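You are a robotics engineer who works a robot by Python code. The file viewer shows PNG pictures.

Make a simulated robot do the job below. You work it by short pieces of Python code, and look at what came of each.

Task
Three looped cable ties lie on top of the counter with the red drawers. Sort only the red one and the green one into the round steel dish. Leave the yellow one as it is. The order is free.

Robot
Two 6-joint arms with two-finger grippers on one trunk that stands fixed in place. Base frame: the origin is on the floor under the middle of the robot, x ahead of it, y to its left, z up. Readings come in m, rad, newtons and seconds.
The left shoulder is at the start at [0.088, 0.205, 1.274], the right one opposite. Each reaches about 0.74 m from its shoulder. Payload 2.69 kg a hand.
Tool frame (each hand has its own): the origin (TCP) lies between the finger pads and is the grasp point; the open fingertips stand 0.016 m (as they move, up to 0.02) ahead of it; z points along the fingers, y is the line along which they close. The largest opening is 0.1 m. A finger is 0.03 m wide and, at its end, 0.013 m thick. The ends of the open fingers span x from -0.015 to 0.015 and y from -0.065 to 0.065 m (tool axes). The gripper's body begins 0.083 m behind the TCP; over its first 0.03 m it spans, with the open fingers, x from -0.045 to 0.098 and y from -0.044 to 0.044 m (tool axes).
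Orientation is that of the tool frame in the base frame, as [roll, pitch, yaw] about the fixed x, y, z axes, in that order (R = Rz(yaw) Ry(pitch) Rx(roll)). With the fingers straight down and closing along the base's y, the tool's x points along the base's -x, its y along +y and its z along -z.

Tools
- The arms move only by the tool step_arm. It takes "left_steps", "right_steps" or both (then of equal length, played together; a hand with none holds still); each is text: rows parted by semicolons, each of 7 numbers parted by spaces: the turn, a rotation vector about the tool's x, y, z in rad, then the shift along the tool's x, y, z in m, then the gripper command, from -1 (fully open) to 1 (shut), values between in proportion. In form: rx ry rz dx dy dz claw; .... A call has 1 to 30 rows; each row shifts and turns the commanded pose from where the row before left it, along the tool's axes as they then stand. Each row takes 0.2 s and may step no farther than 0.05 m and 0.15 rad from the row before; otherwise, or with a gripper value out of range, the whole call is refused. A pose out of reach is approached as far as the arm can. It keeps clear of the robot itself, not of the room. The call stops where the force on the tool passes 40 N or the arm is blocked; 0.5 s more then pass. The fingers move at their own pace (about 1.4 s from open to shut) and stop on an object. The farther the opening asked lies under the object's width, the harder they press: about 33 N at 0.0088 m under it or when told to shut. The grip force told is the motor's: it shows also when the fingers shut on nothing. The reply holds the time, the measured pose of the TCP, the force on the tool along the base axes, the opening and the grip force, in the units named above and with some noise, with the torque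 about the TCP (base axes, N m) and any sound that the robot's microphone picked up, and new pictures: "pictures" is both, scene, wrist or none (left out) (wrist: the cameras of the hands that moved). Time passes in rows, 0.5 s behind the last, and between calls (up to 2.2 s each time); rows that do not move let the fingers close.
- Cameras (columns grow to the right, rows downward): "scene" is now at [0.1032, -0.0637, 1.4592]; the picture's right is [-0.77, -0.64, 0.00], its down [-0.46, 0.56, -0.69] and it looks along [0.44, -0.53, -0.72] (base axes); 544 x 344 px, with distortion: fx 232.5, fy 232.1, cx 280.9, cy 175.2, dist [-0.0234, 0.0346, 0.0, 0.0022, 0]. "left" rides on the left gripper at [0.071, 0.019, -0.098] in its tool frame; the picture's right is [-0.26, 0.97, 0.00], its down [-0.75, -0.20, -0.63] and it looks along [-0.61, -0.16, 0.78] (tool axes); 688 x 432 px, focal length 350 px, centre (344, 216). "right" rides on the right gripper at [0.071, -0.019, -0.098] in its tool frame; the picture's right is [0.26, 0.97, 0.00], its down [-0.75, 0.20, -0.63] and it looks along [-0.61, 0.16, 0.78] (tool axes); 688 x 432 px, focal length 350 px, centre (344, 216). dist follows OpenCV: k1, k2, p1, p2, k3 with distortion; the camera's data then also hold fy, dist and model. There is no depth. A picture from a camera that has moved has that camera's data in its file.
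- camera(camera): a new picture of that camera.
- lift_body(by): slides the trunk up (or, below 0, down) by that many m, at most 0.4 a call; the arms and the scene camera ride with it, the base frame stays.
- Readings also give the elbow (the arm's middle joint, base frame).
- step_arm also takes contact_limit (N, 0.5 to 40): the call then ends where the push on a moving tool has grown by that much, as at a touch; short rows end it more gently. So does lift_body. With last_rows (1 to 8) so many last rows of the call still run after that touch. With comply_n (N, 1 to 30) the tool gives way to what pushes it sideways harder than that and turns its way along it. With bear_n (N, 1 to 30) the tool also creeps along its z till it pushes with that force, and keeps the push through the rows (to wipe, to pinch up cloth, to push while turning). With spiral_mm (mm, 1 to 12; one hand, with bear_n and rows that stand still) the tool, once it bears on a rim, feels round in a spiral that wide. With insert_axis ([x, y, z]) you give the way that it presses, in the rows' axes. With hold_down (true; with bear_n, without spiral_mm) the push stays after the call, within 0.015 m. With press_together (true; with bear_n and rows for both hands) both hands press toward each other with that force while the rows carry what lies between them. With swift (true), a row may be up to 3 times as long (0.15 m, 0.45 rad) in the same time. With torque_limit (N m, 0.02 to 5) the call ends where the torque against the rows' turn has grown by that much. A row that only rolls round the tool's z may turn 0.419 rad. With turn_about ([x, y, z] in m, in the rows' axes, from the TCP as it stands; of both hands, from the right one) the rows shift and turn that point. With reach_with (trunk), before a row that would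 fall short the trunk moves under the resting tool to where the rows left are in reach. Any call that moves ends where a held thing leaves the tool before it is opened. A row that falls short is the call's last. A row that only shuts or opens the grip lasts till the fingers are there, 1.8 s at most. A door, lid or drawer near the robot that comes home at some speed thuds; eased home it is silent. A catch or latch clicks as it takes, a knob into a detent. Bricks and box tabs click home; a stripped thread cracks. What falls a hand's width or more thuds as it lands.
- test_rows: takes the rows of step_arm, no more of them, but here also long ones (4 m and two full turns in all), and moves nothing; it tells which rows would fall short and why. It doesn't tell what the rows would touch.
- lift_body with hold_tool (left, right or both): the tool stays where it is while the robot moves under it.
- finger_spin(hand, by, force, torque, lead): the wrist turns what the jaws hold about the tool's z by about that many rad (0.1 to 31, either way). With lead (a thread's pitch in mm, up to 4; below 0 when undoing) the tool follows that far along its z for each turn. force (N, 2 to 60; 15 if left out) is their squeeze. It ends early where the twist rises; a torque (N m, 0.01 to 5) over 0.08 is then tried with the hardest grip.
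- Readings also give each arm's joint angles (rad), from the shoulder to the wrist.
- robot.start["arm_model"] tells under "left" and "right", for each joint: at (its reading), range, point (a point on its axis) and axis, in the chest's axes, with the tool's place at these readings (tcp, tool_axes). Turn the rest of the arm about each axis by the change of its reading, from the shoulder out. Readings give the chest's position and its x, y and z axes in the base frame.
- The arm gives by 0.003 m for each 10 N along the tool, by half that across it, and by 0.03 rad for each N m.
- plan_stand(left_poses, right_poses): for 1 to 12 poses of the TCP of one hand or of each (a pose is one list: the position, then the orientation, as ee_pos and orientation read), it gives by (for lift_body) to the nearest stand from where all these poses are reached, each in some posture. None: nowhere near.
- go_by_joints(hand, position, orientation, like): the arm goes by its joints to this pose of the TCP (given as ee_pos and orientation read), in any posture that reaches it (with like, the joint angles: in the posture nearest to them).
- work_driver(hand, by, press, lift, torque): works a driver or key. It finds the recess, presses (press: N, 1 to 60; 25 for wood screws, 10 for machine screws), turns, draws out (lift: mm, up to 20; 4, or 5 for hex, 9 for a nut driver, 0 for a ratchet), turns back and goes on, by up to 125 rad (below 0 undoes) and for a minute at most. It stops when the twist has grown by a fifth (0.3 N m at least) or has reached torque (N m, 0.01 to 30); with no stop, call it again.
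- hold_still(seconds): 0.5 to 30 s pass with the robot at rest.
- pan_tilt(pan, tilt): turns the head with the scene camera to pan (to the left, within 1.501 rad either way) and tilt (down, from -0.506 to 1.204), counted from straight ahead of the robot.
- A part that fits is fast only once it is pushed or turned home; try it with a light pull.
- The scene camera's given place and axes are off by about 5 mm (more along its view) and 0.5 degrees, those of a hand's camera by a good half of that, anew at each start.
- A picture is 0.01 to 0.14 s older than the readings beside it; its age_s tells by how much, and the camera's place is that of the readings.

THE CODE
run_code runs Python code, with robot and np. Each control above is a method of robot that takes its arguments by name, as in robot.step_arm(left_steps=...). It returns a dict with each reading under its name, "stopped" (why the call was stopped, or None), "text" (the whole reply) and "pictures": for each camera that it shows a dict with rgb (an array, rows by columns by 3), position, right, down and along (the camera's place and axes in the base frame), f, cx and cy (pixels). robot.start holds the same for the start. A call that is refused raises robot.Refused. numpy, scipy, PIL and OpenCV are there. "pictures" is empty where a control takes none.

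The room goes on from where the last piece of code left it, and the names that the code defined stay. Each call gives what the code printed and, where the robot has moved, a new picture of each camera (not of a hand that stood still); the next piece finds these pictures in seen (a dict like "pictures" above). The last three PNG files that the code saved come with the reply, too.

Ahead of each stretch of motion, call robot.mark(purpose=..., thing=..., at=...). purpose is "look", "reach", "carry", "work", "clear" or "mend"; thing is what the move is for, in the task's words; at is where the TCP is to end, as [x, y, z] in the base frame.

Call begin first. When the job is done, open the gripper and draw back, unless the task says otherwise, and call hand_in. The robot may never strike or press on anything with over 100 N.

Request:
begin()

```text
The code runs in /workdir/runs/start0.
t: 0.0
left_ee_pos: [0.5227, -0.0624, 1.2001]
left_orientation: [-3.14, 0.0, -3.141]
left_wrist_force: [0.5, 0.2, 0.3]
left_ft_torque: [0.01, 0.0, 0.01]
left_grip_width: 0.1001
left_grasp_force: 0.0
left_joint angles: [1.93, -0.024, 0.0, 0.066, -2.726, 1.857, -2.686]
left_elbow: [0.3312, 0.0797, 1.3622]
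right_ee_pos: [0.2467, -0.2909, 1.2092]
right_orientation: [3.141, 0.003, -3.141]
right_wrist_force: [-0.4, -0.8, 0.2]
right_ft_torque: [0.02, 0.01, 0.03]
right_grip_width: 0.0998
right_grasp_force: 0.0
right_joint angles: [0.389, 2.072, 0.0, 2.208, -0.941, 1.585, -2.48]
right_elbow: [0.0811, -0.4621, 1.3945]
trunk travel left (down, up): [-0.808, 0.132]
chest position: [0.0002, 0.0001, 1.2512]
chest axes: [[1.0, 0.0, -0.0001], [0.0, 1.0, 0.0002], [0.0001, -0.0002, 1.0]]
head pan, tilt: [-0.874, 0.808]
at 0 s; pictures: scene, right, left
```

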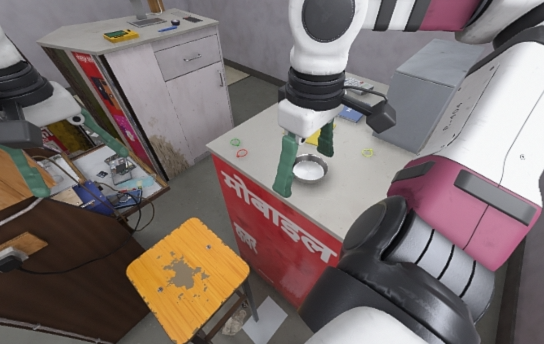

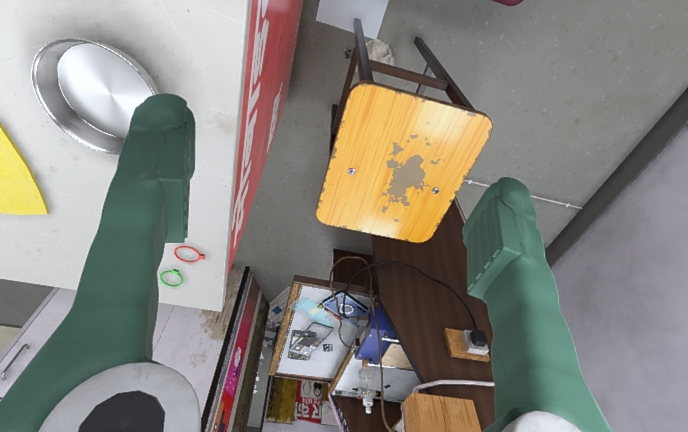

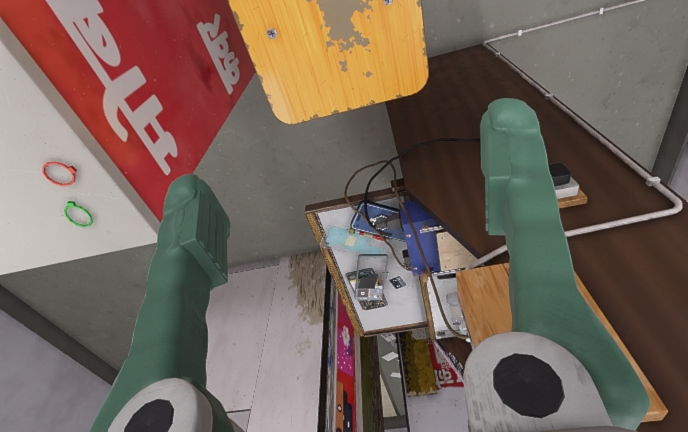

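```python
from PIL import Image
import cv2
s=robot.start
print(s.keys())
for k,p in s['pictures'].items():
    print(k,{a:(b if a!='rgb' else b.shape) for a,b in p.items()})
    im=Image.fromarray(p['rgb']); im.resize((im.width*3,im.height*3),Image.LANCZOS).save(f'{k}0.png')
print(s['arm_model'])
```

```text
dict_keys(['stopped', 'text', 't', 'left_ee_pos', 'left_orientation', 'left_wrist_force', 'left_ft_torque', 'left_grip_width', 'left_grasp_force', 'left_joint angles', 'left_elbow', 'right_ee_pos', 'right_orientation', 'right_wrist_force', 'right_ft_torque', 'right_grip_width', 'right_grasp_force', 'right_joint angles', 'right_elbow', 'trunk travel left (down, up)', 'chest position', 'chest axes', 'head pan, tilt', 'pictures', 'arm_model'])
scene {'position': array([ 0.1032, -0.0637,  1.4592]), 'right': array([-0.7675, -0.641 ,  0.    ]), 'down': array([-0.4635,  0.5551, -0.6907]), 'along': array([ 0.4427, -0.5301, -0.7231]), 'f': 232.5, 'cx': 280.9, 'cy': 175.2, 'fy': 232.1, 'dist': array([-0.0234,  0.0346,  0.    ,  0.0022,  0.    ]), 'model': 'radial', 'age_s': 0.051, 'rgb': (344, 544, 3)}
right {'position': array([ 0.1746, -0.3102,  1.3059]), 'right': array([-0.2575,  0.9663, -0.0019]), 'down': array([0.7497, 0.201 , 0.6305]), 'along': array([ 0.6096,  0.1608, -0.7762]), 'f': 350.5, 'cx': 344.0, 'cy': 216.0, 'age_s': 0.041, 'rgb': (432, 688, 3)}
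left {'position': array([ 0.452 , -0.0439,  1.2996]), 'right': array([ 2.562e-01,  9.666e-01, -2.000e-04]), 'down': array([ 0.751 , -0.1989,  0.6297]), 'along': array([ 0.6086, -0.1614, -0.7769]), 'f': 350.5, 'cx': 344.0, 'cy': 216.0, 'age_s': 0.03, 'rgb': (432, 688, 3)}
{'left': {'at': [1.92999, -0.02513, 0.0, 0.06632, -2.7262, 1.85633, -2.68624], 'range': [[-1.15192, 2.96706], [-0.40143, 2.56563], [0.0, 0.0], [0.03491, 2.51327], [-2.86234, 2.86234], [-2.00713, 2.00713], [-3.00197, 3.00197]], 'point': [[0.0698, 0.1482, 0.0], [0.0876, 0.2049, 0.0245], [0.1641, 0.1701, 0.0439], [0.3331, 0.0812, 0.1136], [0.4093, 0.0564, 0.1107], [0.5222, -0.0621, 0.156], [0.5223, -0.0622, 0.101]], 'axis': [[0.0, -0.9554, -0.2953], [-0.3516, -0.2765, 0.8944], [0.0, 0.0, 0.0], [-0.299, -0.8722, -0.3872], [-0.8619, 0.421, -0.2828], [0.4389, 0.8986, 0.0002], [-0.0012, 0.0004, 1.0]], 'slides': [False, False, False, False, False, False, False], 'tcp': [0.5225, -0.0622, -0.049], 'tool_axes': [[-1.0, -0.001, -0.0012], [-0.001, 1.0, -0.0004], [0.0012, -0.0004, -1.0]]}, 'right': {'at': [0.38991, 2.07171, 0.0, 2.20714, -0.94038, 1.58458, -2.47941], 'range': [[-1.15192, 2.96706], [-0.40143, 2.56563], [0.0, 0.0], [0.03491, 2.51327], [-2.86234, 2.86234], [-2.00713, 2.00713], [-3.00197, 3.00197]], 'point': [[0.0698, -0.1478, 0.0001], [0.077, -0.2116, 0.0015], [0.0705, -0.2877, 0.0417], [0.0807, -0.4621, 0.1455], [0.1535, -0.4335, 0.1629], [0.2448, -0.2903, 0.1653], [0.245, -0.2903, 0.1103]], 'axis': [[0.0, -0.9553, 0.2957], [-0.9249, -0.1124, -0.3632], [0.0, 0.0, 0.0], [-0.3726, 0.4587, 0.8067], [0.789, 0.6142, 0.0152], [-0.6143, 0.7891, -0.0015], [0.002, -0.0004, -1.0]], 'slides': [False, False, False, False, False, False, False], 'tcp': [0.2453, -0.2904, -0.0397], 'tool_axes': [[-1.0, 0.0007, -0.002],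 [0.0007, 1.0, -0.0004], [0.002, -0.0004, -1.0]]}}
at 0 s; pictures: scene0.png
```

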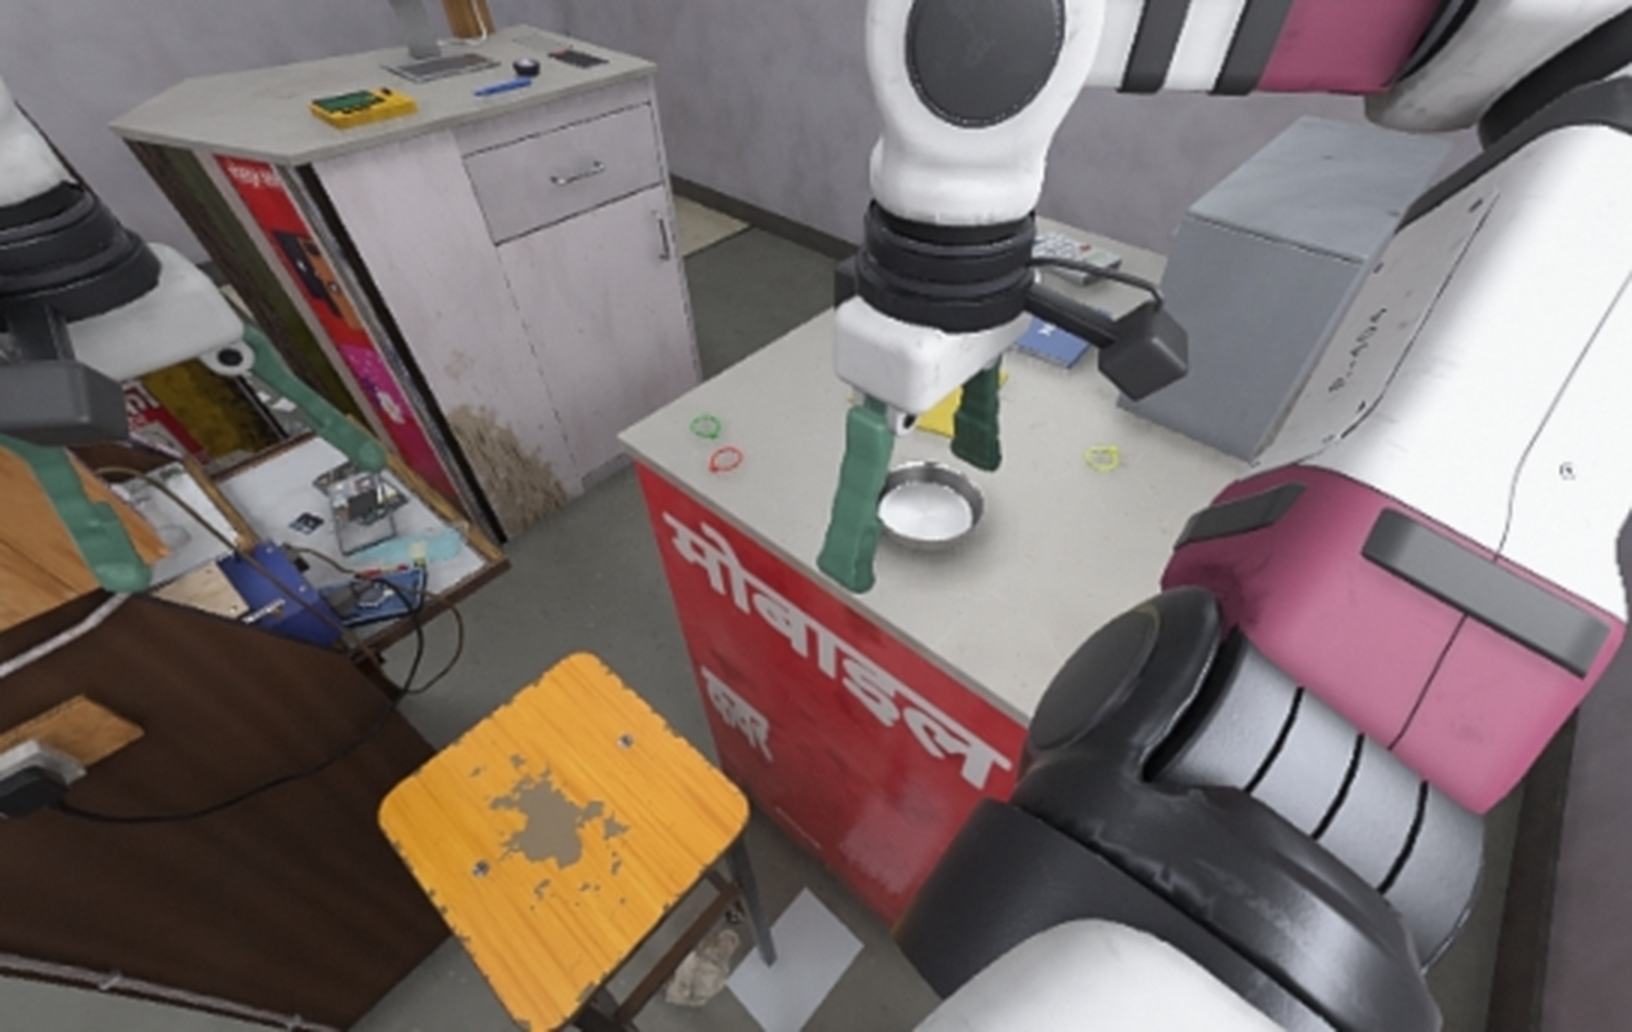

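View /workdir/runs/start0/right0.png

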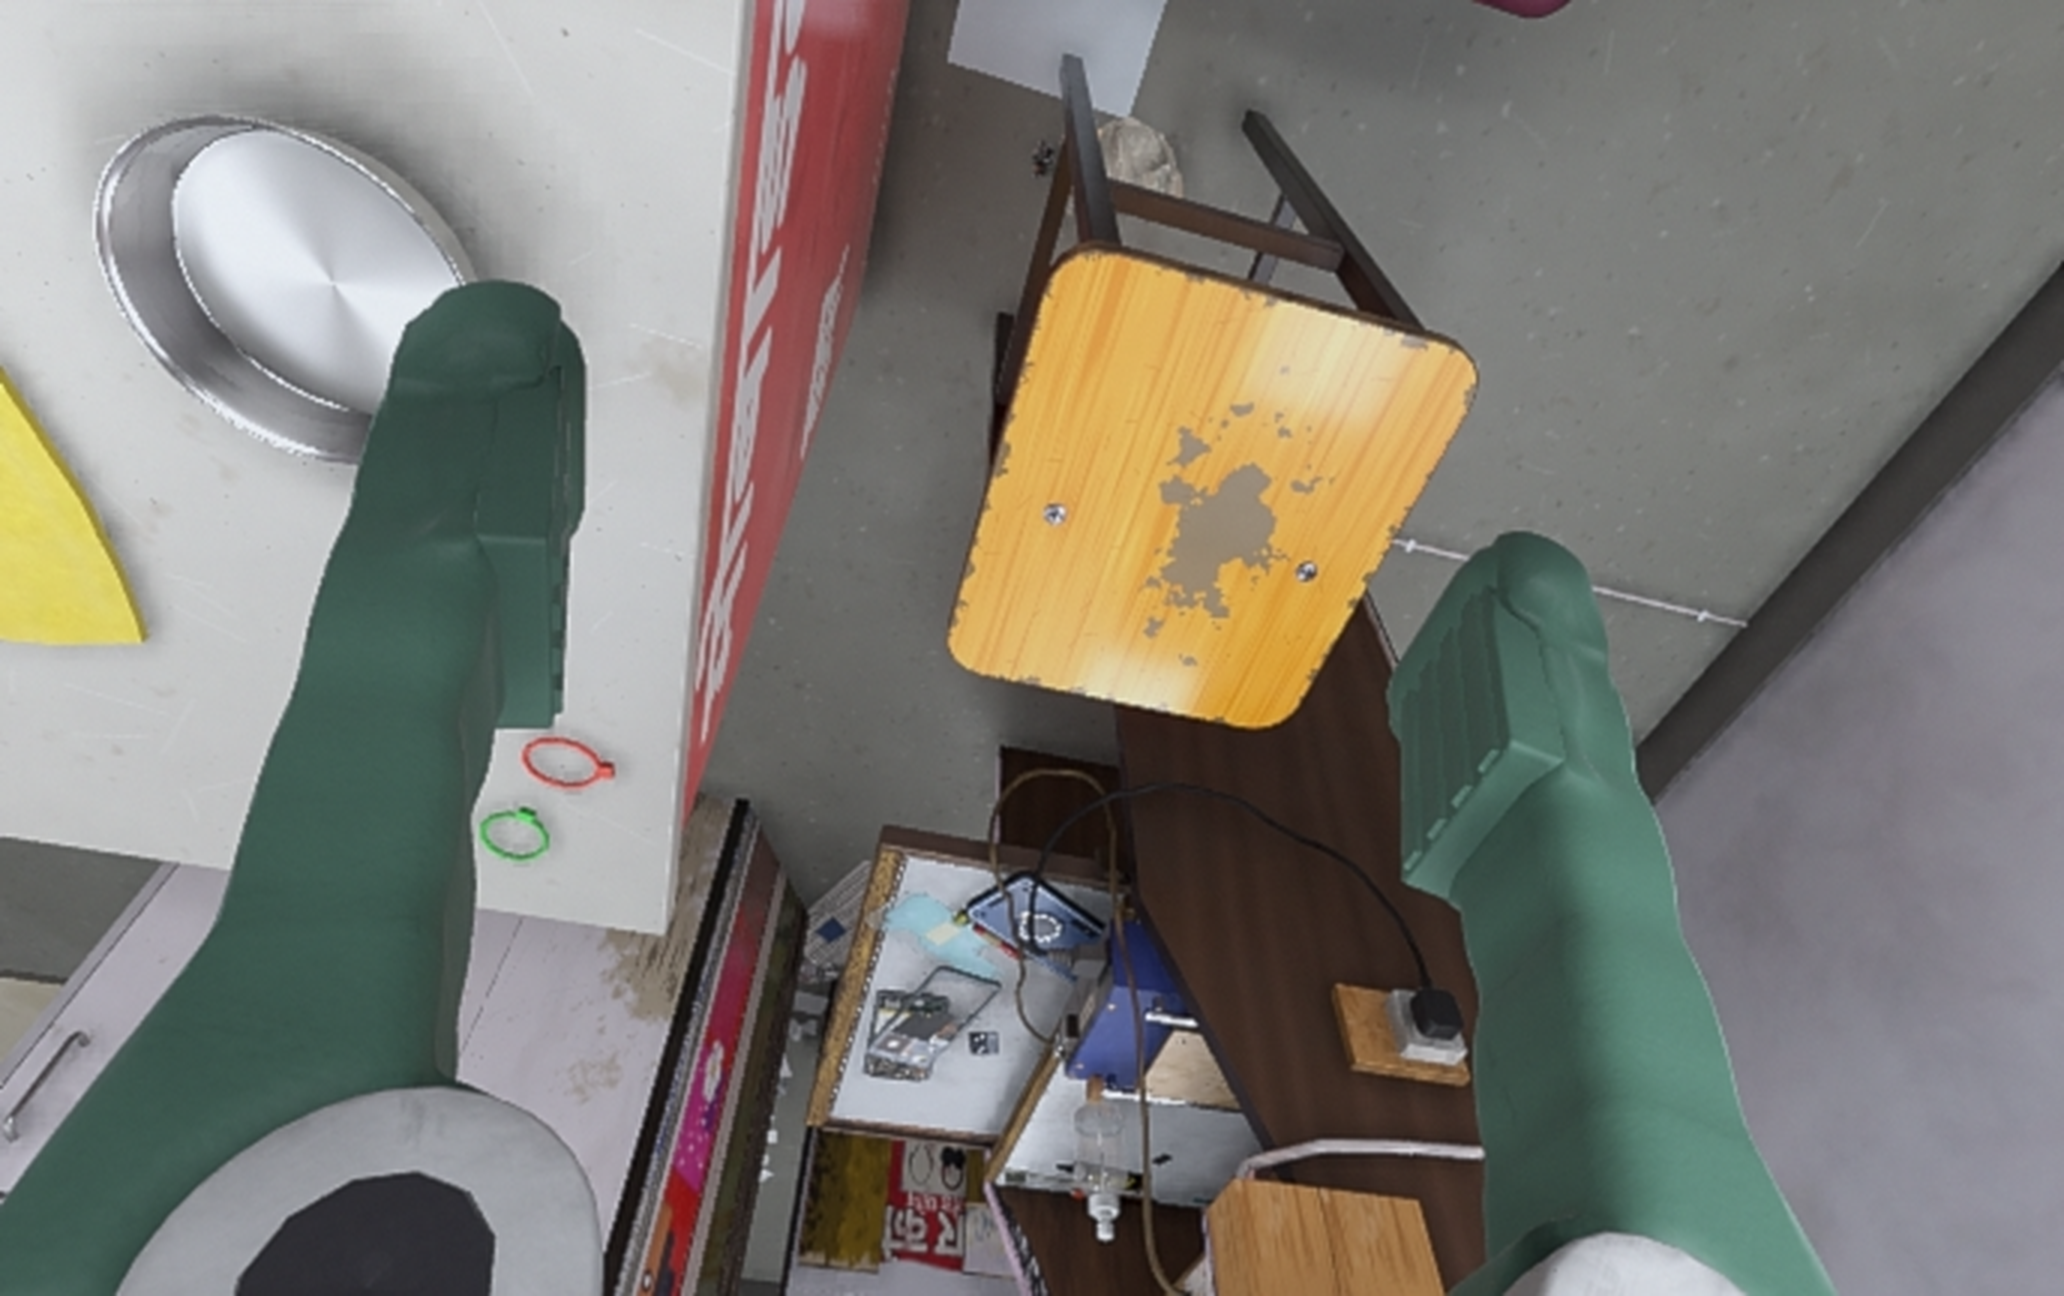

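View /workdir/runs/start0/left0.png

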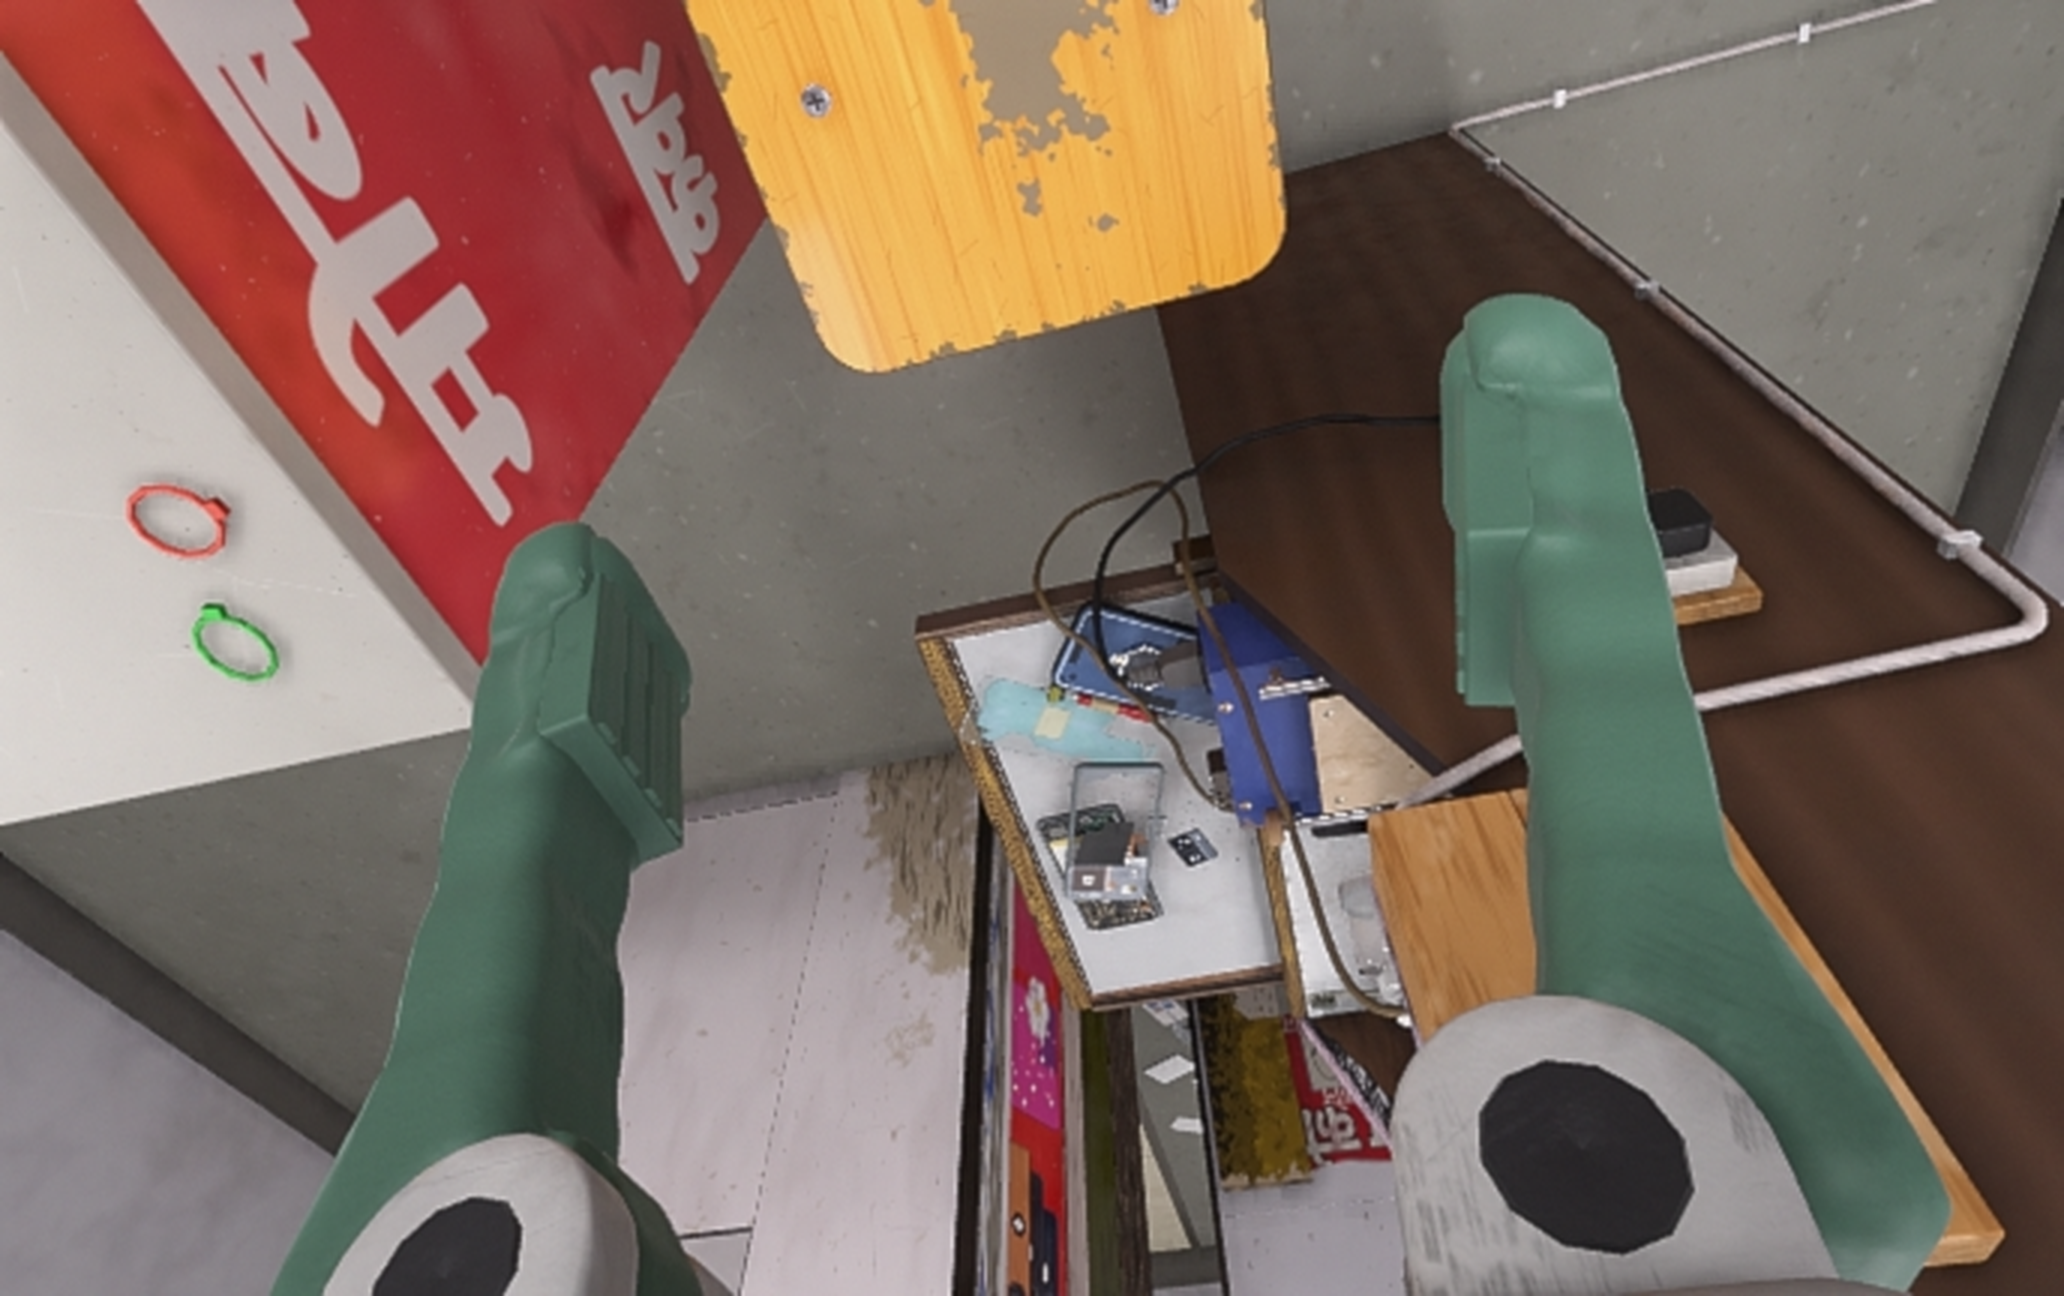

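```python
from scipy.spatial.transform import Rotation as Rot
def ray(p,u,v):
    if 'dist' in p:
        K=np.array([[p['f'],0,p['cx']],[0,p['fy'],p['cy']],[0,0,1]])
        x,y=cv2.undistortPoints(np.array([[[u,v]]],float),K,np.array(p['dist']))[0,0]
    else:
        x=(u-p['cx'])/p['f']; y=(v-p['cy'])/p['f']
    d=p['along']+x*p['right']+y*p['down']
    return np.array(p['position']),d/np.linalg.norm(d)
def proj(p,X):
    X=np.atleast_2d(X)-p['position']
    c=np.stack([X@p['right'],X@p['down'],X@p['along']],1)
    if 'dist' in p:
        K=np.array([[p['f'],0,p['cx']],[0,p['fy'],p['cy']],[0,0,1]])
        return cv2.projectPoints(c,np.zeros(3),np.zeros(3),K,np.array(p['dist']))[0][:,0]
    return np.stack([p['cx']+p['f']*c[:,0]/c[:,2],p['cy']+p['f']*c[:,1]/c[:,2]],1)
def tri(rs):
    A=np.zeros((3,3));b=np.zeros(3)
    for o,d in rs:
        M=np.eye(3)-np.outer(d,d);A+=M;b+=M@o
    X=np.linalg.solve(A,b)
    return X,[float(np.linalg.norm(np.cross(X-o,d))) for o,d in rs]
def onz(p,u,v,z):
    o,d=ray(p,u,v);return o+d*(z-o[2])/d[2]
P0=s['pictures']
def crop(p,u,v,h,k,name):
    im=Image.fromarray(p['rgb']).crop((u-h,v-h,u+h,v+h)).resize((2*h*k,2*h*k),Image.BICUBIC); 
    if name: im.save(name)
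    return im
def T(**kw):
    return tri([ray(P0[k],(a+.5)/3-.5,(b+.5)/3-.5) for k,(a,b) in kw.items()])
print('red',T(scene=(726,459),right=(562,762),left=(175,521)))
print('red',T(right=(562,762),left=(175,521)))
print('green',T(scene=(706,426),right=(515,836),left=(235,647)))
print('green',T(right=(515,836),left=(235,647)))
print('corner',T(scene=(619,436),right=(667,934)))
print('dish bottom',T(scene=(926,513),right=(333,285)))
print('screw',T(scene=(626,741),right=(1055,514),left=(816,100)))
print('screw',T(scene=(481,869),right=(1306,572),left=(1162,1)))
W=Image.new('RGB',(1800,600))
W.paste(crop(P0['scene'],240,148,25,12,None),(0,0));W.paste(crop(P0['right'],182,266,30,10,None),(600,0));W.paste(crop(P0['left'],68,193,50,6,None),(1200,0));W.save('c.png')
```

```text
red (array([ 0.58417815, -0.43557713,  0.94416846]), [0.002855634880175619, 0.0026414540378764087, 0.00489308144788367])
red (array([ 0.58362274, -0.43606617,  0.94246153]), [0.0036358083914995363, 0.0036358083914994864])
green (array([ 0.64536494, -0.46009484,  0.944475  ]), [0.00330029303200638, 0.0026237697910927184, 0.005817954554653653])
green (array([ 0.64487113, -0.45993692,  0.9427386 ]), [0.00419329525866239, 0.004193295258662414])
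corner (array([ 0.70879063, -0.38202241,  0.94860547]), [0.0005548900673814603, 0.0005548900673815024])
dish bottom (array([ 0.36557485, -0.51204382,  0.94297684]), [0.00036809661048577564, 0.0003680966104856406])
screw (array([ 0.54757111, -0.19306122,  0.67883161]), [0.005084832121480587, 0.0036425319761438017, 0.005883737479713157])
screw (array([ 0.54878986, -0.00456025,  0.67951857]), [0.004664145591738259, 0.0035968781498051036, 0.003966357183878094])
at 0 s; pictures: c.png
```

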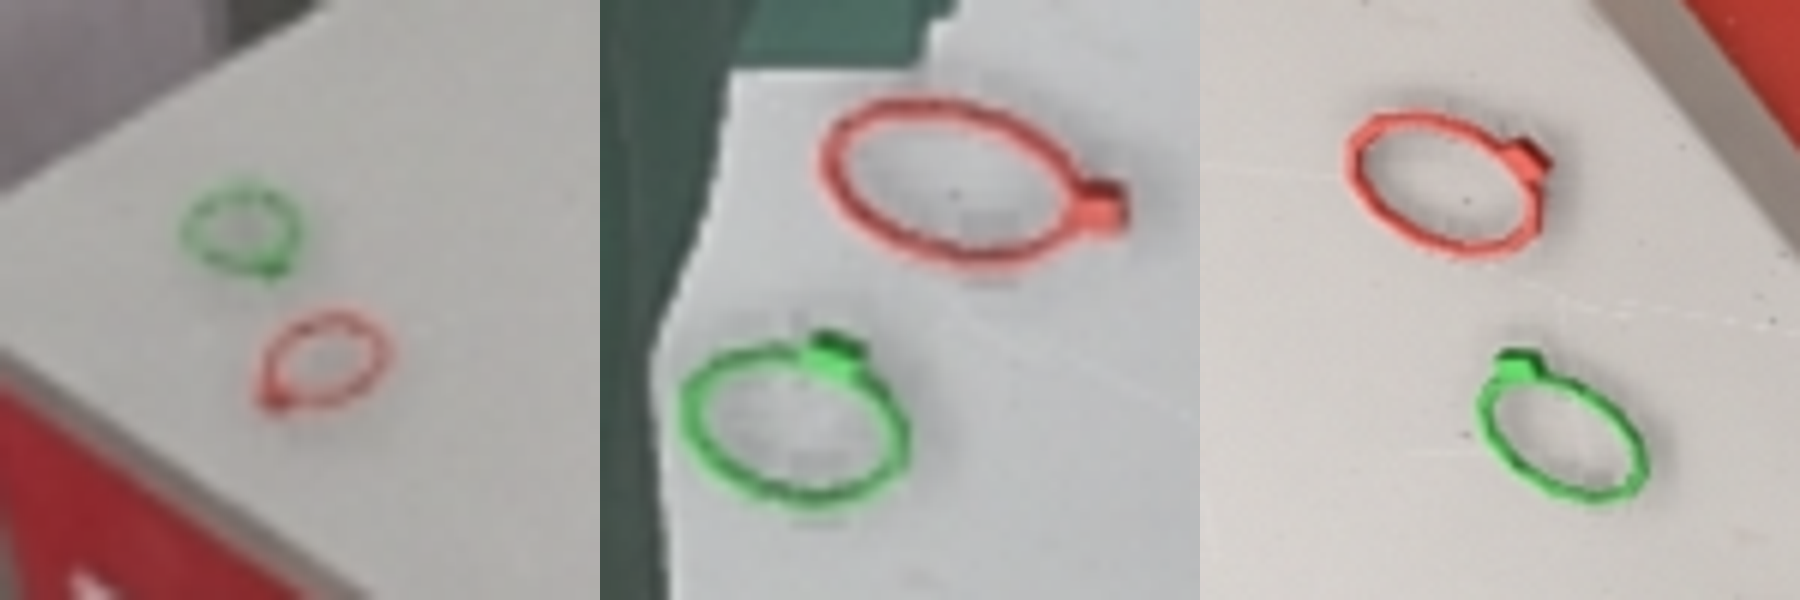

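```python
def ortho(p,z,x0,x1,y0,y1,res=0.0005,grid=0.02):
    # image: up=+x, left=+y
    xs=np.arange(x1,x0,-res);ys=np.arange(y1,y0,-res)
    Y,X=np.meshgrid(ys,xs)
    uv=proj(p,np.stack([X.ravel(),Y.ravel(),np.full(X.size,z)],1)).reshape(*X.shape,2).astype(np.float32)
    im=cv2.remap(p['rgb'],uv[...,0],uv[...,1],cv2.INTER_CUBIC).copy()
    ov=im.copy()
    for x in np.arange(np.ceil(x0/grid)*grid,x1,grid):
        r=int(round((x1-x)/res));cv2.line(ov,(0,r),(im.shape[1],r),(0,0,255),1);cv2.putText(im,f'{x:.2f}',(0,r-2),0,0.35,(0,0,0),1);cv2.putText(ov,f'{x:.2f}',(0,r-2),0,0.35,(0,0,0),1)
    for y in np.arange(np.ceil(y0/grid)*grid,y1,grid):
        c=int(round((y1-y)/res));cv2.line(ov,(c,0),(c,im.shape[0]),(0,0,255),1);cv2.putText(im,f'{y:.2f}',(c,10),0,0.35,(0,0,0),1);cv2.putText(ov,f'{y:.2f}',(c,10),0,0.35,(0,0,0),1)
    return cv2.addWeighted(im,0.8,ov,0.2,0)
Image.fromarray(np.hstack([ortho(P0[k],0.943,0.54,0.70,-0.51,-0.37,0.00025) for k in ('scene','right','left')])).save('o1.png')
Image.fromarray(np.hstack([ortho(P0[k],0.943,0.15,0.75,-0.85,-0.35,0.0007,0.05) for k in ('scene','right')])).save('o2.png')
# dish rim fit
from scipy.optimize import least_squares
rimR=[(97,225),(110,165),(160,123),(230,116),(300,132),(370,168),(430,218),(470,275),(345,462),(280,448),(200,402),(140,335),(108,280)]
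rimS=[(925,461),(960,470),(981,490),(985,510),(970,535),(930,548),(895,538),(880,520),(893,468)]
def res(q):
    r=[]
    for k,pts in (('right',rimR),('scene',rimS)):
        for a,b in pts:
            X=onz(P0[k],(a+.5)/3-.5,(b+.5)/3-.5,q[2]);r.append(np.hypot(*(X[:2]-q[:2]))-q[3])
    return r
f=least_squares(res,[.365,-.512,.97,.06]);print(f.x,np.round(f.fun,4))
for by in [0]:
    print(robot.plan_stand(right_poses=[[0.584,-0.436,0.955,np.pi,0,np.pi],[0.645,-0.46,0.955,np.pi,0,np.pi],[0.365,-0.512,0.97,np.pi,0,np.pi]]))
```

```text
[ 0.36921483 -0.51568666  0.95627641  0.06116132] [-0.0002 -0.0004 -0.0008 -0.0016 -0.0015 -0.0008  0.0003  0.0005 -0.0014
  0.0007  0.0015  0.      0.0005  0.0014  0.0012 -0.0004 -0.001   0.0011
  0.0047  0.0021 -0.0048 -0.001 ]
{'stopped': None, 'text': 'by: None', 'by': None, 'pictures': {}}
at 0 s; pictures: scene, o1.png, o2.png
```

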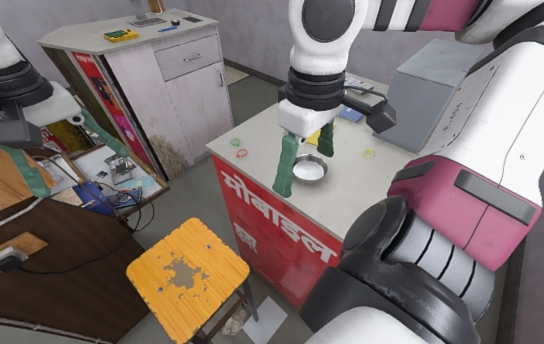

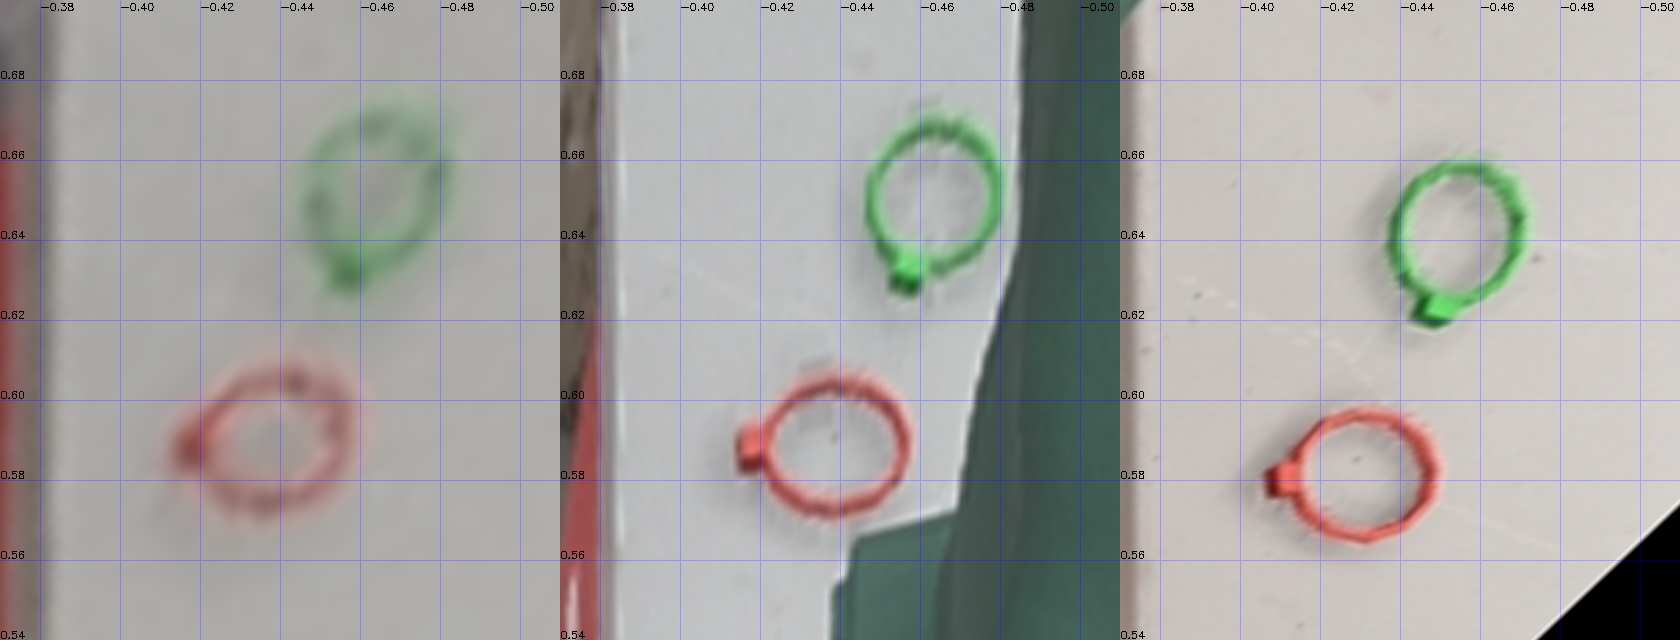

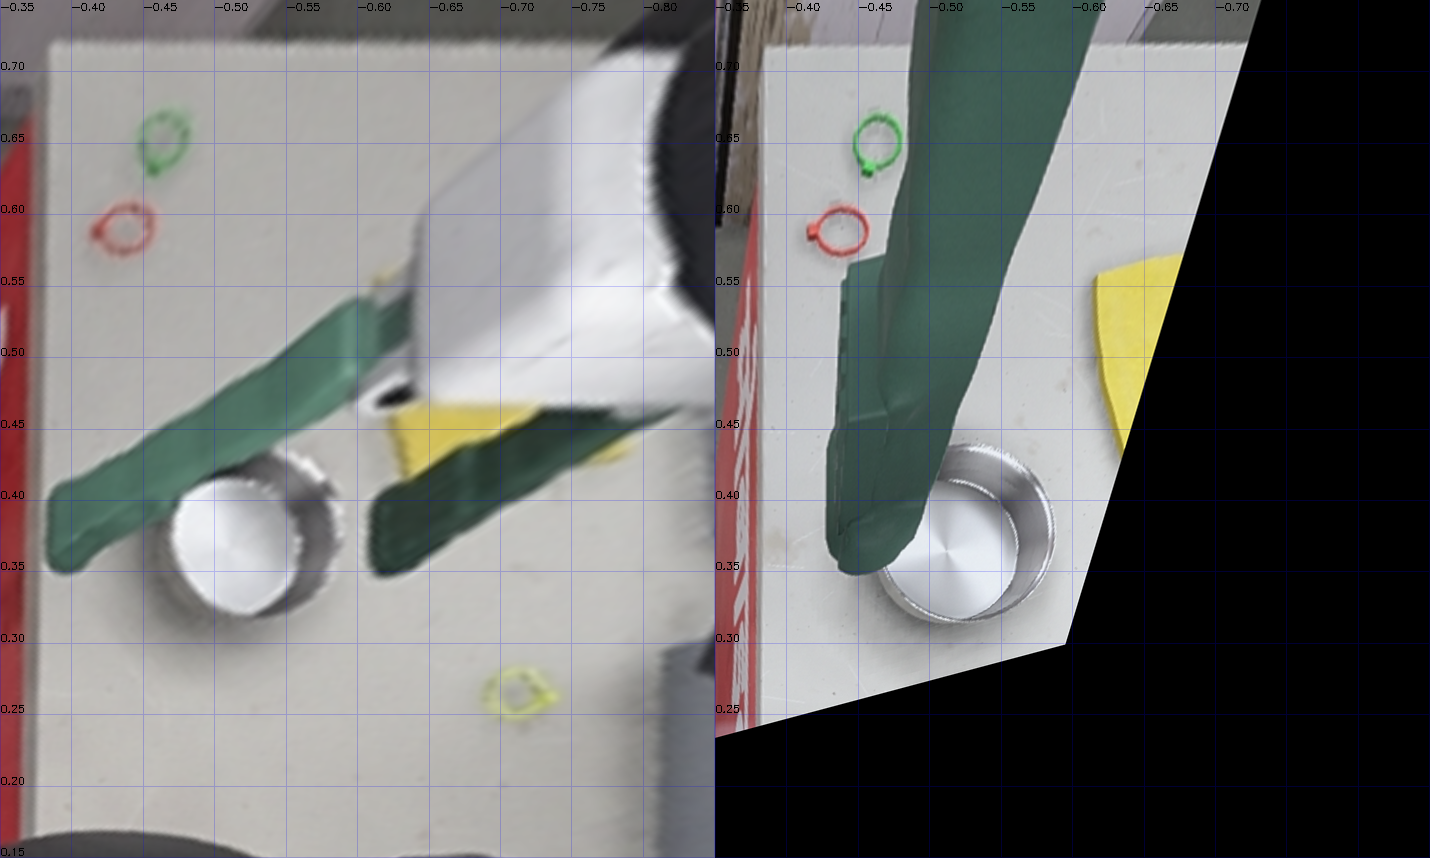

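```python
AM=s['arm_model']['right']
chest0=np.array(s['chest position'])
def fk(q,chest=chest0,M=AM,allp=False):
    R=np.eye(3);t=np.zeros(3);pts=[]
    for i in range(7):
        a=np.array(M['axis'][i]);p=np.array(M['point'][i])
        pts.append(R@p+t+chest)
        if np.linalg.norm(a)<.5: continue
        Ri=Rot.from_rotvec(a/np.linalg.norm(a)*(q[i]-M['at'][i])).as_matrix()
        t=R@(p-Ri@p)+t;R=R@Ri
    out=(R@np.array(M['tcp'])+t+chest,R@np.array(M['tool_axes']).T)
    return out+(np.array(pts),) if allp else out
idx=[0,1,3,4,5,6]
lo=np.array(AM['range'])[idx,0];hi=np.array(AM['range'])[idx,1]
def ik(p,R,q0,chest=chest0):
    def r(x):
        q=np.zeros(7);q[idx]=x;a,b=fk(q,chest)
        return np.r_[a-p,0.2*Rot.from_matrix(b@R.T).as_rotvec()]
    f=least_squares(r,np.clip(np.array(q0)[idx],lo+1e-4,hi-1e-4),bounds=(lo,hi))
    q=np.zeros(7);q[idx]=f.x
    return q,np.linalg.norm(f.fun)
Rd=np.diag([-1.,1,-1])
def Rtool(yaw,lean,side=0):
    # yaw about z (deg); lean: fingertips point outward (along yawed +x)
    return (Rot.from_euler('z',yaw,degrees=True)*Rot.from_euler('y',-lean,degrees=True)*Rot.from_euler('x',side,degrees=True)).as_matrix()@Rd
def rpy(R): return list(Rot.from_matrix(R).as_euler('xyz'))
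q0=np.array(s['right_joint angles'])
np.set_printoptions(precision=4,suppress=True,linewidth=160)
print(fk(q0))
for name,p in (('red',[0.585,-0.436,0.957]),('green',[0.647,-0.46,0.957]),('dish',[0.366,-0.512,0.965])):
    for yaw in (-25,):
        for lean in (0,5,10,15,20,25,30,35,40):
            R=Rtool(yaw,lean)
            pp=np.array(p)-np.r_[R[:2,2]*0.005,0]
            q,e=ik(pp,R,q0)
            q2,e2=ik(pp,R,q0,chest0-[0,0,.1])
            print(name,yaw,lean,q,round(e,4),round(e2,4),round(q2[3],2),robot.plan_stand(right_poses=[list(pp)+rpy(R)])['text'])
```

```text
(array([ 0.2452, -0.2905,  1.2112]), array([[-1.    , -0.0002,  0.0008],
       [-0.0002,  1.    , -0.0017],
       [-0.0008, -0.0017, -1.    ]]))
red -25 0 [ 0.9848  0.7303  0.      0.477  -2.669   1.5221 -3.002 ] 0.0339 0.1342 1.48 by: None
red -25 5 [ 0.9422  0.7361  0.      0.5497 -2.6498  1.497  -3.002 ] 0.0236 0.1248 1.51 by: None
red -25 10 [ 0.892   0.7441  0.      0.6324 -2.6259  1.4684 -3.002 ] 0.0139 0.1157 1.53 by: None
red -25 15 [ 0.8369  0.7538  0.      0.7188 -2.5996  1.4326 -3.002 ] 0.0048 0.1071 1.55 by: -0.1
red -25 20 [ 0.7649  0.7635  0.      0.8384 -2.5802  1.3955 -2.973 ] 0.0 0.0989 1.57 by: -0.1
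red -25 25 [ 0.6846  0.7704  0.      0.9766 -2.5812  1.3533 -2.9125] 0.0 0.0914 1.59 by: -0.1
red -25 30 [ 0.614   0.7747  0.      1.0907 -2.596   1.2992 -2.857 ] 0.0 0.0847 1.6 by: -0.1
red -25 35 [ 0.5502  0.7761  0.      1.187  -2.6237  1.237  -2.8042] 0.0 0.0789 1.62 by: -0.1
red -25 40 [-1.0985  2.5656  0.      1.6995 -0.5477 -0.3448 -2.9588] 0.1242 0.0 1.39 by: -0.1
green -25 0 [ 1.0929  0.7063  0.      0.281  -2.7443  1.2914 -3.002 ] 0.0745 0.1817 1.43 by: None
green -25 5 [ 1.078   0.7039  0.      0.2998 -2.7451  1.2501 -3.002 ] 0.0629 0.1728 1.45 by: None
green -25 10 [ 1.0588  0.7021  0.      0.3245 -2.7435  1.2089 -3.002 ] 0.0517 0.1642 1.47 by: None
green -25 15 [ 1.0335  0.7011  0.      0.3584 -2.7386  1.1683 -3.002 ] 0.0409 0.156 1.49 by: None
green -25 20 [-1.0287  2.5656  0.      1.5939 -0.4199 -0.0546 -3.002 ] 0.1879 0.1482 1.51 by: None
green -25 25 [-1.0397  2.5656  0.      1.6039 -0.4422 -0.1177 -3.002 ] 0.1824 0.141 1.52 by: None
green -25 30 [-1.0519  2.5656  0.      1.6125 -0.463  -0.1805 -3.002 ] 0.1777 0.1344 1.54 by: None
green -25 35 [-1.0654  2.5656  0.      1.6198 -0.4824 -0.2432 -3.002 ] 0.1737 0.1286 1.55 by: -0.1
green -25 40 [-1.0876  2.5656  0.      1.6158 -0.5529 -0.3161 -2.943 ] 0.1705 0.0 0.93 by: -0.1
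dish -25 0 [ 0.1773  1.2419  0.      1.2421 -1.9308  1.629  -2.9639] 0.0 0.0 1.29 by: 0.0
dish -25 5 [ 0.0854  1.2901  0.      1.3365 -1.8818  1.5015 -2.9045] 0.0 0.0 1.38 by: 0.0
dish -25 10 [-0.0078  1.3405  0.      1.4231 -1.8483  1.3628 -2.8452] 0.0 0.0 1.46 by: 0.0
dish -25 15 [-0.1016  1.3921  0.      1.5021 -1.8326  1.2157 -2.7822] 0.0 0.0009 1.54 by: 0.0
dish -25 20 [-0.1939  1.4433  0.      1.5741 -1.8395  1.065  -2.7098] 0.0 0.011 1.57 by: 0.0
dish -25 25 [-0.2809  1.4918  0.      1.6397 -1.8766  0.9178 -2.6199] 0.0 0.0202 1.62 by: 0.0
dish -25 30 [-0.3579  1.5347  0.      1.7009 -1.9557  0.7846 -2.5007] 0.0 0.0282 1.69 by: 0.0
dish -25 35 [-0.4197  1.5685  0.      1.7619 -2.0906  0.68   -2.3389] 0.0 0.0341 1.78 by: 0.0
dish -25 40 [-0.4638  1.5885  0.      1.8284 -2.2869  0.6198 -2.132 ] 0.0 0.0362 1.92 by: 0.0
at 0 s; pictures: scene
```

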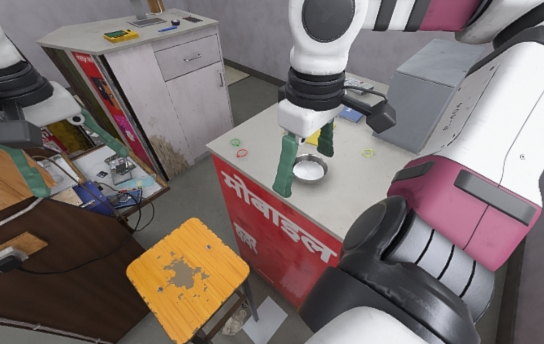

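```python
qs=np.array([0.9,0.75,0,0.7,-2.6,1.4,-2.8])
for name,p in (('red',[0.585,-0.436,0.957]),('green',[0.647,-0.46,0.957])):
  for dz in (0,-0.1,-0.15):
    for yaw in (-25,-15,-5,5,15):
        for lean in (0,10,15,20,25,30,35,40):
            R=Rtool(yaw,lean)
            pp=np.array(p)-np.r_[R[:2,2]*0.005,0]
            q,e=ik(pp,R,qs,chest0+[0,0,dz])
            if e<0.002:
                print(name,dz,yaw,lean,q,round(e,4),robot.plan_stand(right_poses=[list(pp)+rpy(R)])['text'], fk(q,chest0+[0,0,dz],allp=True)[2][3])
```

```text
red 0 -25 20 [ 0.7649  0.7635  0.      0.8384 -2.5802  1.3955 -2.973 ] 0.0 by: -0.1 [ 0.2812 -0.3824  1.1353]
red 0 -25 25 [ 0.6846  0.7704  0.      0.9766 -2.5812  1.3533 -2.9125] 0.0 by: -0.1 [ 0.2655 -0.3887  1.1208]
red 0 -25 30 [ 0.614   0.7747  0.      1.0907 -2.596   1.2992 -2.857 ] 0.0 by: -0.1 [ 0.2509 -0.3936  1.1089]
red 0 -25 35 [ 0.5502  0.7761  0.      1.187  -2.6237  1.237  -2.8042] 0.0 by: -0.1 [ 0.2371 -0.3971  1.0985]
red 0 -25 40 [ 0.4918  0.7741  0.      1.2687 -2.664   1.1692 -2.7526] 0.0 by: -0.1 [ 0.2241 -0.3995  1.0892]
red 0 -15 40 [ 0.4673  0.8153  0.      1.2114 -2.4797  1.0738 -2.9881] 0.0 by: -0.1 [ 0.2159 -0.4091  1.0935]
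red -0.1 -25 15 [ 0.9744  0.8476  0.      0.8048 -2.5745  1.6767 -3.002 ] 0.0007 by: -0.1 [ 0.3044 -0.3865  1.0935]
red -0.1 -25 20 [ 0.8903  0.8637  0.      0.9561 -2.5417  1.6459 -2.9413] 0.0 by: -0.1 [ 0.2911 -0.3955  1.0778]
red -0.1 -25 25 [ 0.8137  0.879   0.      1.0884 -2.5238  1.6009 -2.8809] 0.0 by: -0.1 [ 0.2777 -0.4034  1.0647]
red -0.1 -25 30 [ 0.7439  0.8927  0.      1.2029 -2.5201  1.5459 -2.8242] 0.0 by: -0.1 [ 0.2647 -0.4103  1.0537]
red -0.1 -25 35 [ 0.6788  0.9044  0.      1.3037 -2.53    1.4841 -2.7698] 0.0 by: -0.1 [ 0.252  -0.4161  1.0442]
red -0.1 -25 40 [ 0.6174  0.9133  0.      1.393  -2.5535  1.4176 -2.7167] 0.0 by: -0.1 [ 0.2397 -0.421   1.0356]
red -0.1 -15 30 [ 0.7188  0.9259  0.      1.1771 -2.4014  1.4866 -3.002 ] 0.0019 by: -0.1 [ 0.2568 -0.418   1.0553]
red -0.1 -15 35 [ 0.6528  0.9444  0.      1.2594 -2.3853  1.4042 -2.9644] 0.0 by: -0.1 [ 0.2431 -0.4248  1.0476]
red -0.1 -15 40 [ 0.5856  0.9606  0.      1.3424 -2.3865  1.3162 -2.9138] 0.0 by: -0.1 [ 0.229  -0.431   1.0402]
red -0.15 -25 20 [ 0.9902  0.9012  0.      0.9496 -2.5446  1.7469 -2.9529] 0.0 by: -0.1 [ 0.2994 -0.3964  1.0553]
red -0.15 -25 25 [ 0.9125  0.9201  0.      1.0854 -2.5142  1.7047 -2.8907] 0.0 by: -0.1 [ 0.2871 -0.4053  1.0418]
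red -0.15 -25 30 [ 0.8415  0.9382  0.      1.2035 -2.4982  1.6514 -2.8323] 0.0 by: -0.1 [ 0.2748 -0.4131  1.0306]
red -0.15 -25 35 [ 0.7749  0.9549  0.      1.3084 -2.4959  1.5906 -2.7762] 0.0 by: -0.1 [ 0.2626 -0.4201  1.021 ]
red -0.15 -25 40 [ 0.7116  0.9696  0.      1.4024 -2.5073  1.5244 -2.7214] 0.0 by: -0.1 [ 0.2506 -0.4262  1.0125]
red -0.15 -15 30 [ 0.8158  0.9727  0.      1.1776 -2.3798  1.5927 -3.002 ] 0.0017 by: -0.1 [ 0.2666 -0.421   1.0319]
red -0.15 -15 35 [ 0.7478  0.9962  0.      1.2653 -2.3544  1.512  -2.9598] 0.0 by: -0.1 [ 0.2532 -0.4289  1.024 ]
red -0.15 -15 40 [ 0.6777  1.0187  0.      1.3535 -2.3443  1.4238 -2.906 ] 0.0 by: -0.1 [ 0.2391 -0.4363  1.0167]
green 0 -25 40 [ 0.7717  0.716   0.      0.7201 -2.6661  0.9379 -2.9791] 0.0 by: -0.1 [ 0.2865 -0.3714  1.129 ]
green -0.1 -25 35 [ 0.9356  0.8164  0.      0.7904 -2.6325  1.2735 -2.9931] 0.0 by: -0.1 [ 0.303  -0.3826  1.0801]
green -0.1 -25 40 [ 0.852   0.8235  0.      0.9257 -2.6342  1.2293 -2.9311] 0.0 by: -0.1 [ 0.2899 -0.3897  1.0631]
green -0.15 -25 35 [ 1.0205  0.8559  0.      0.8083 -2.6327  1.3815 -3.0002] 0.0 by: -0.1 [ 0.3089 -0.385   1.0552]
green -0.15 -25 40 [ 0.9344  0.867   0.      0.9484 -2.6225  1.3401 -2.9381] 0.0 by: -0.1 [ 0.2968 -0.3932  1.0378]
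at 0 s; pictures: scene
```

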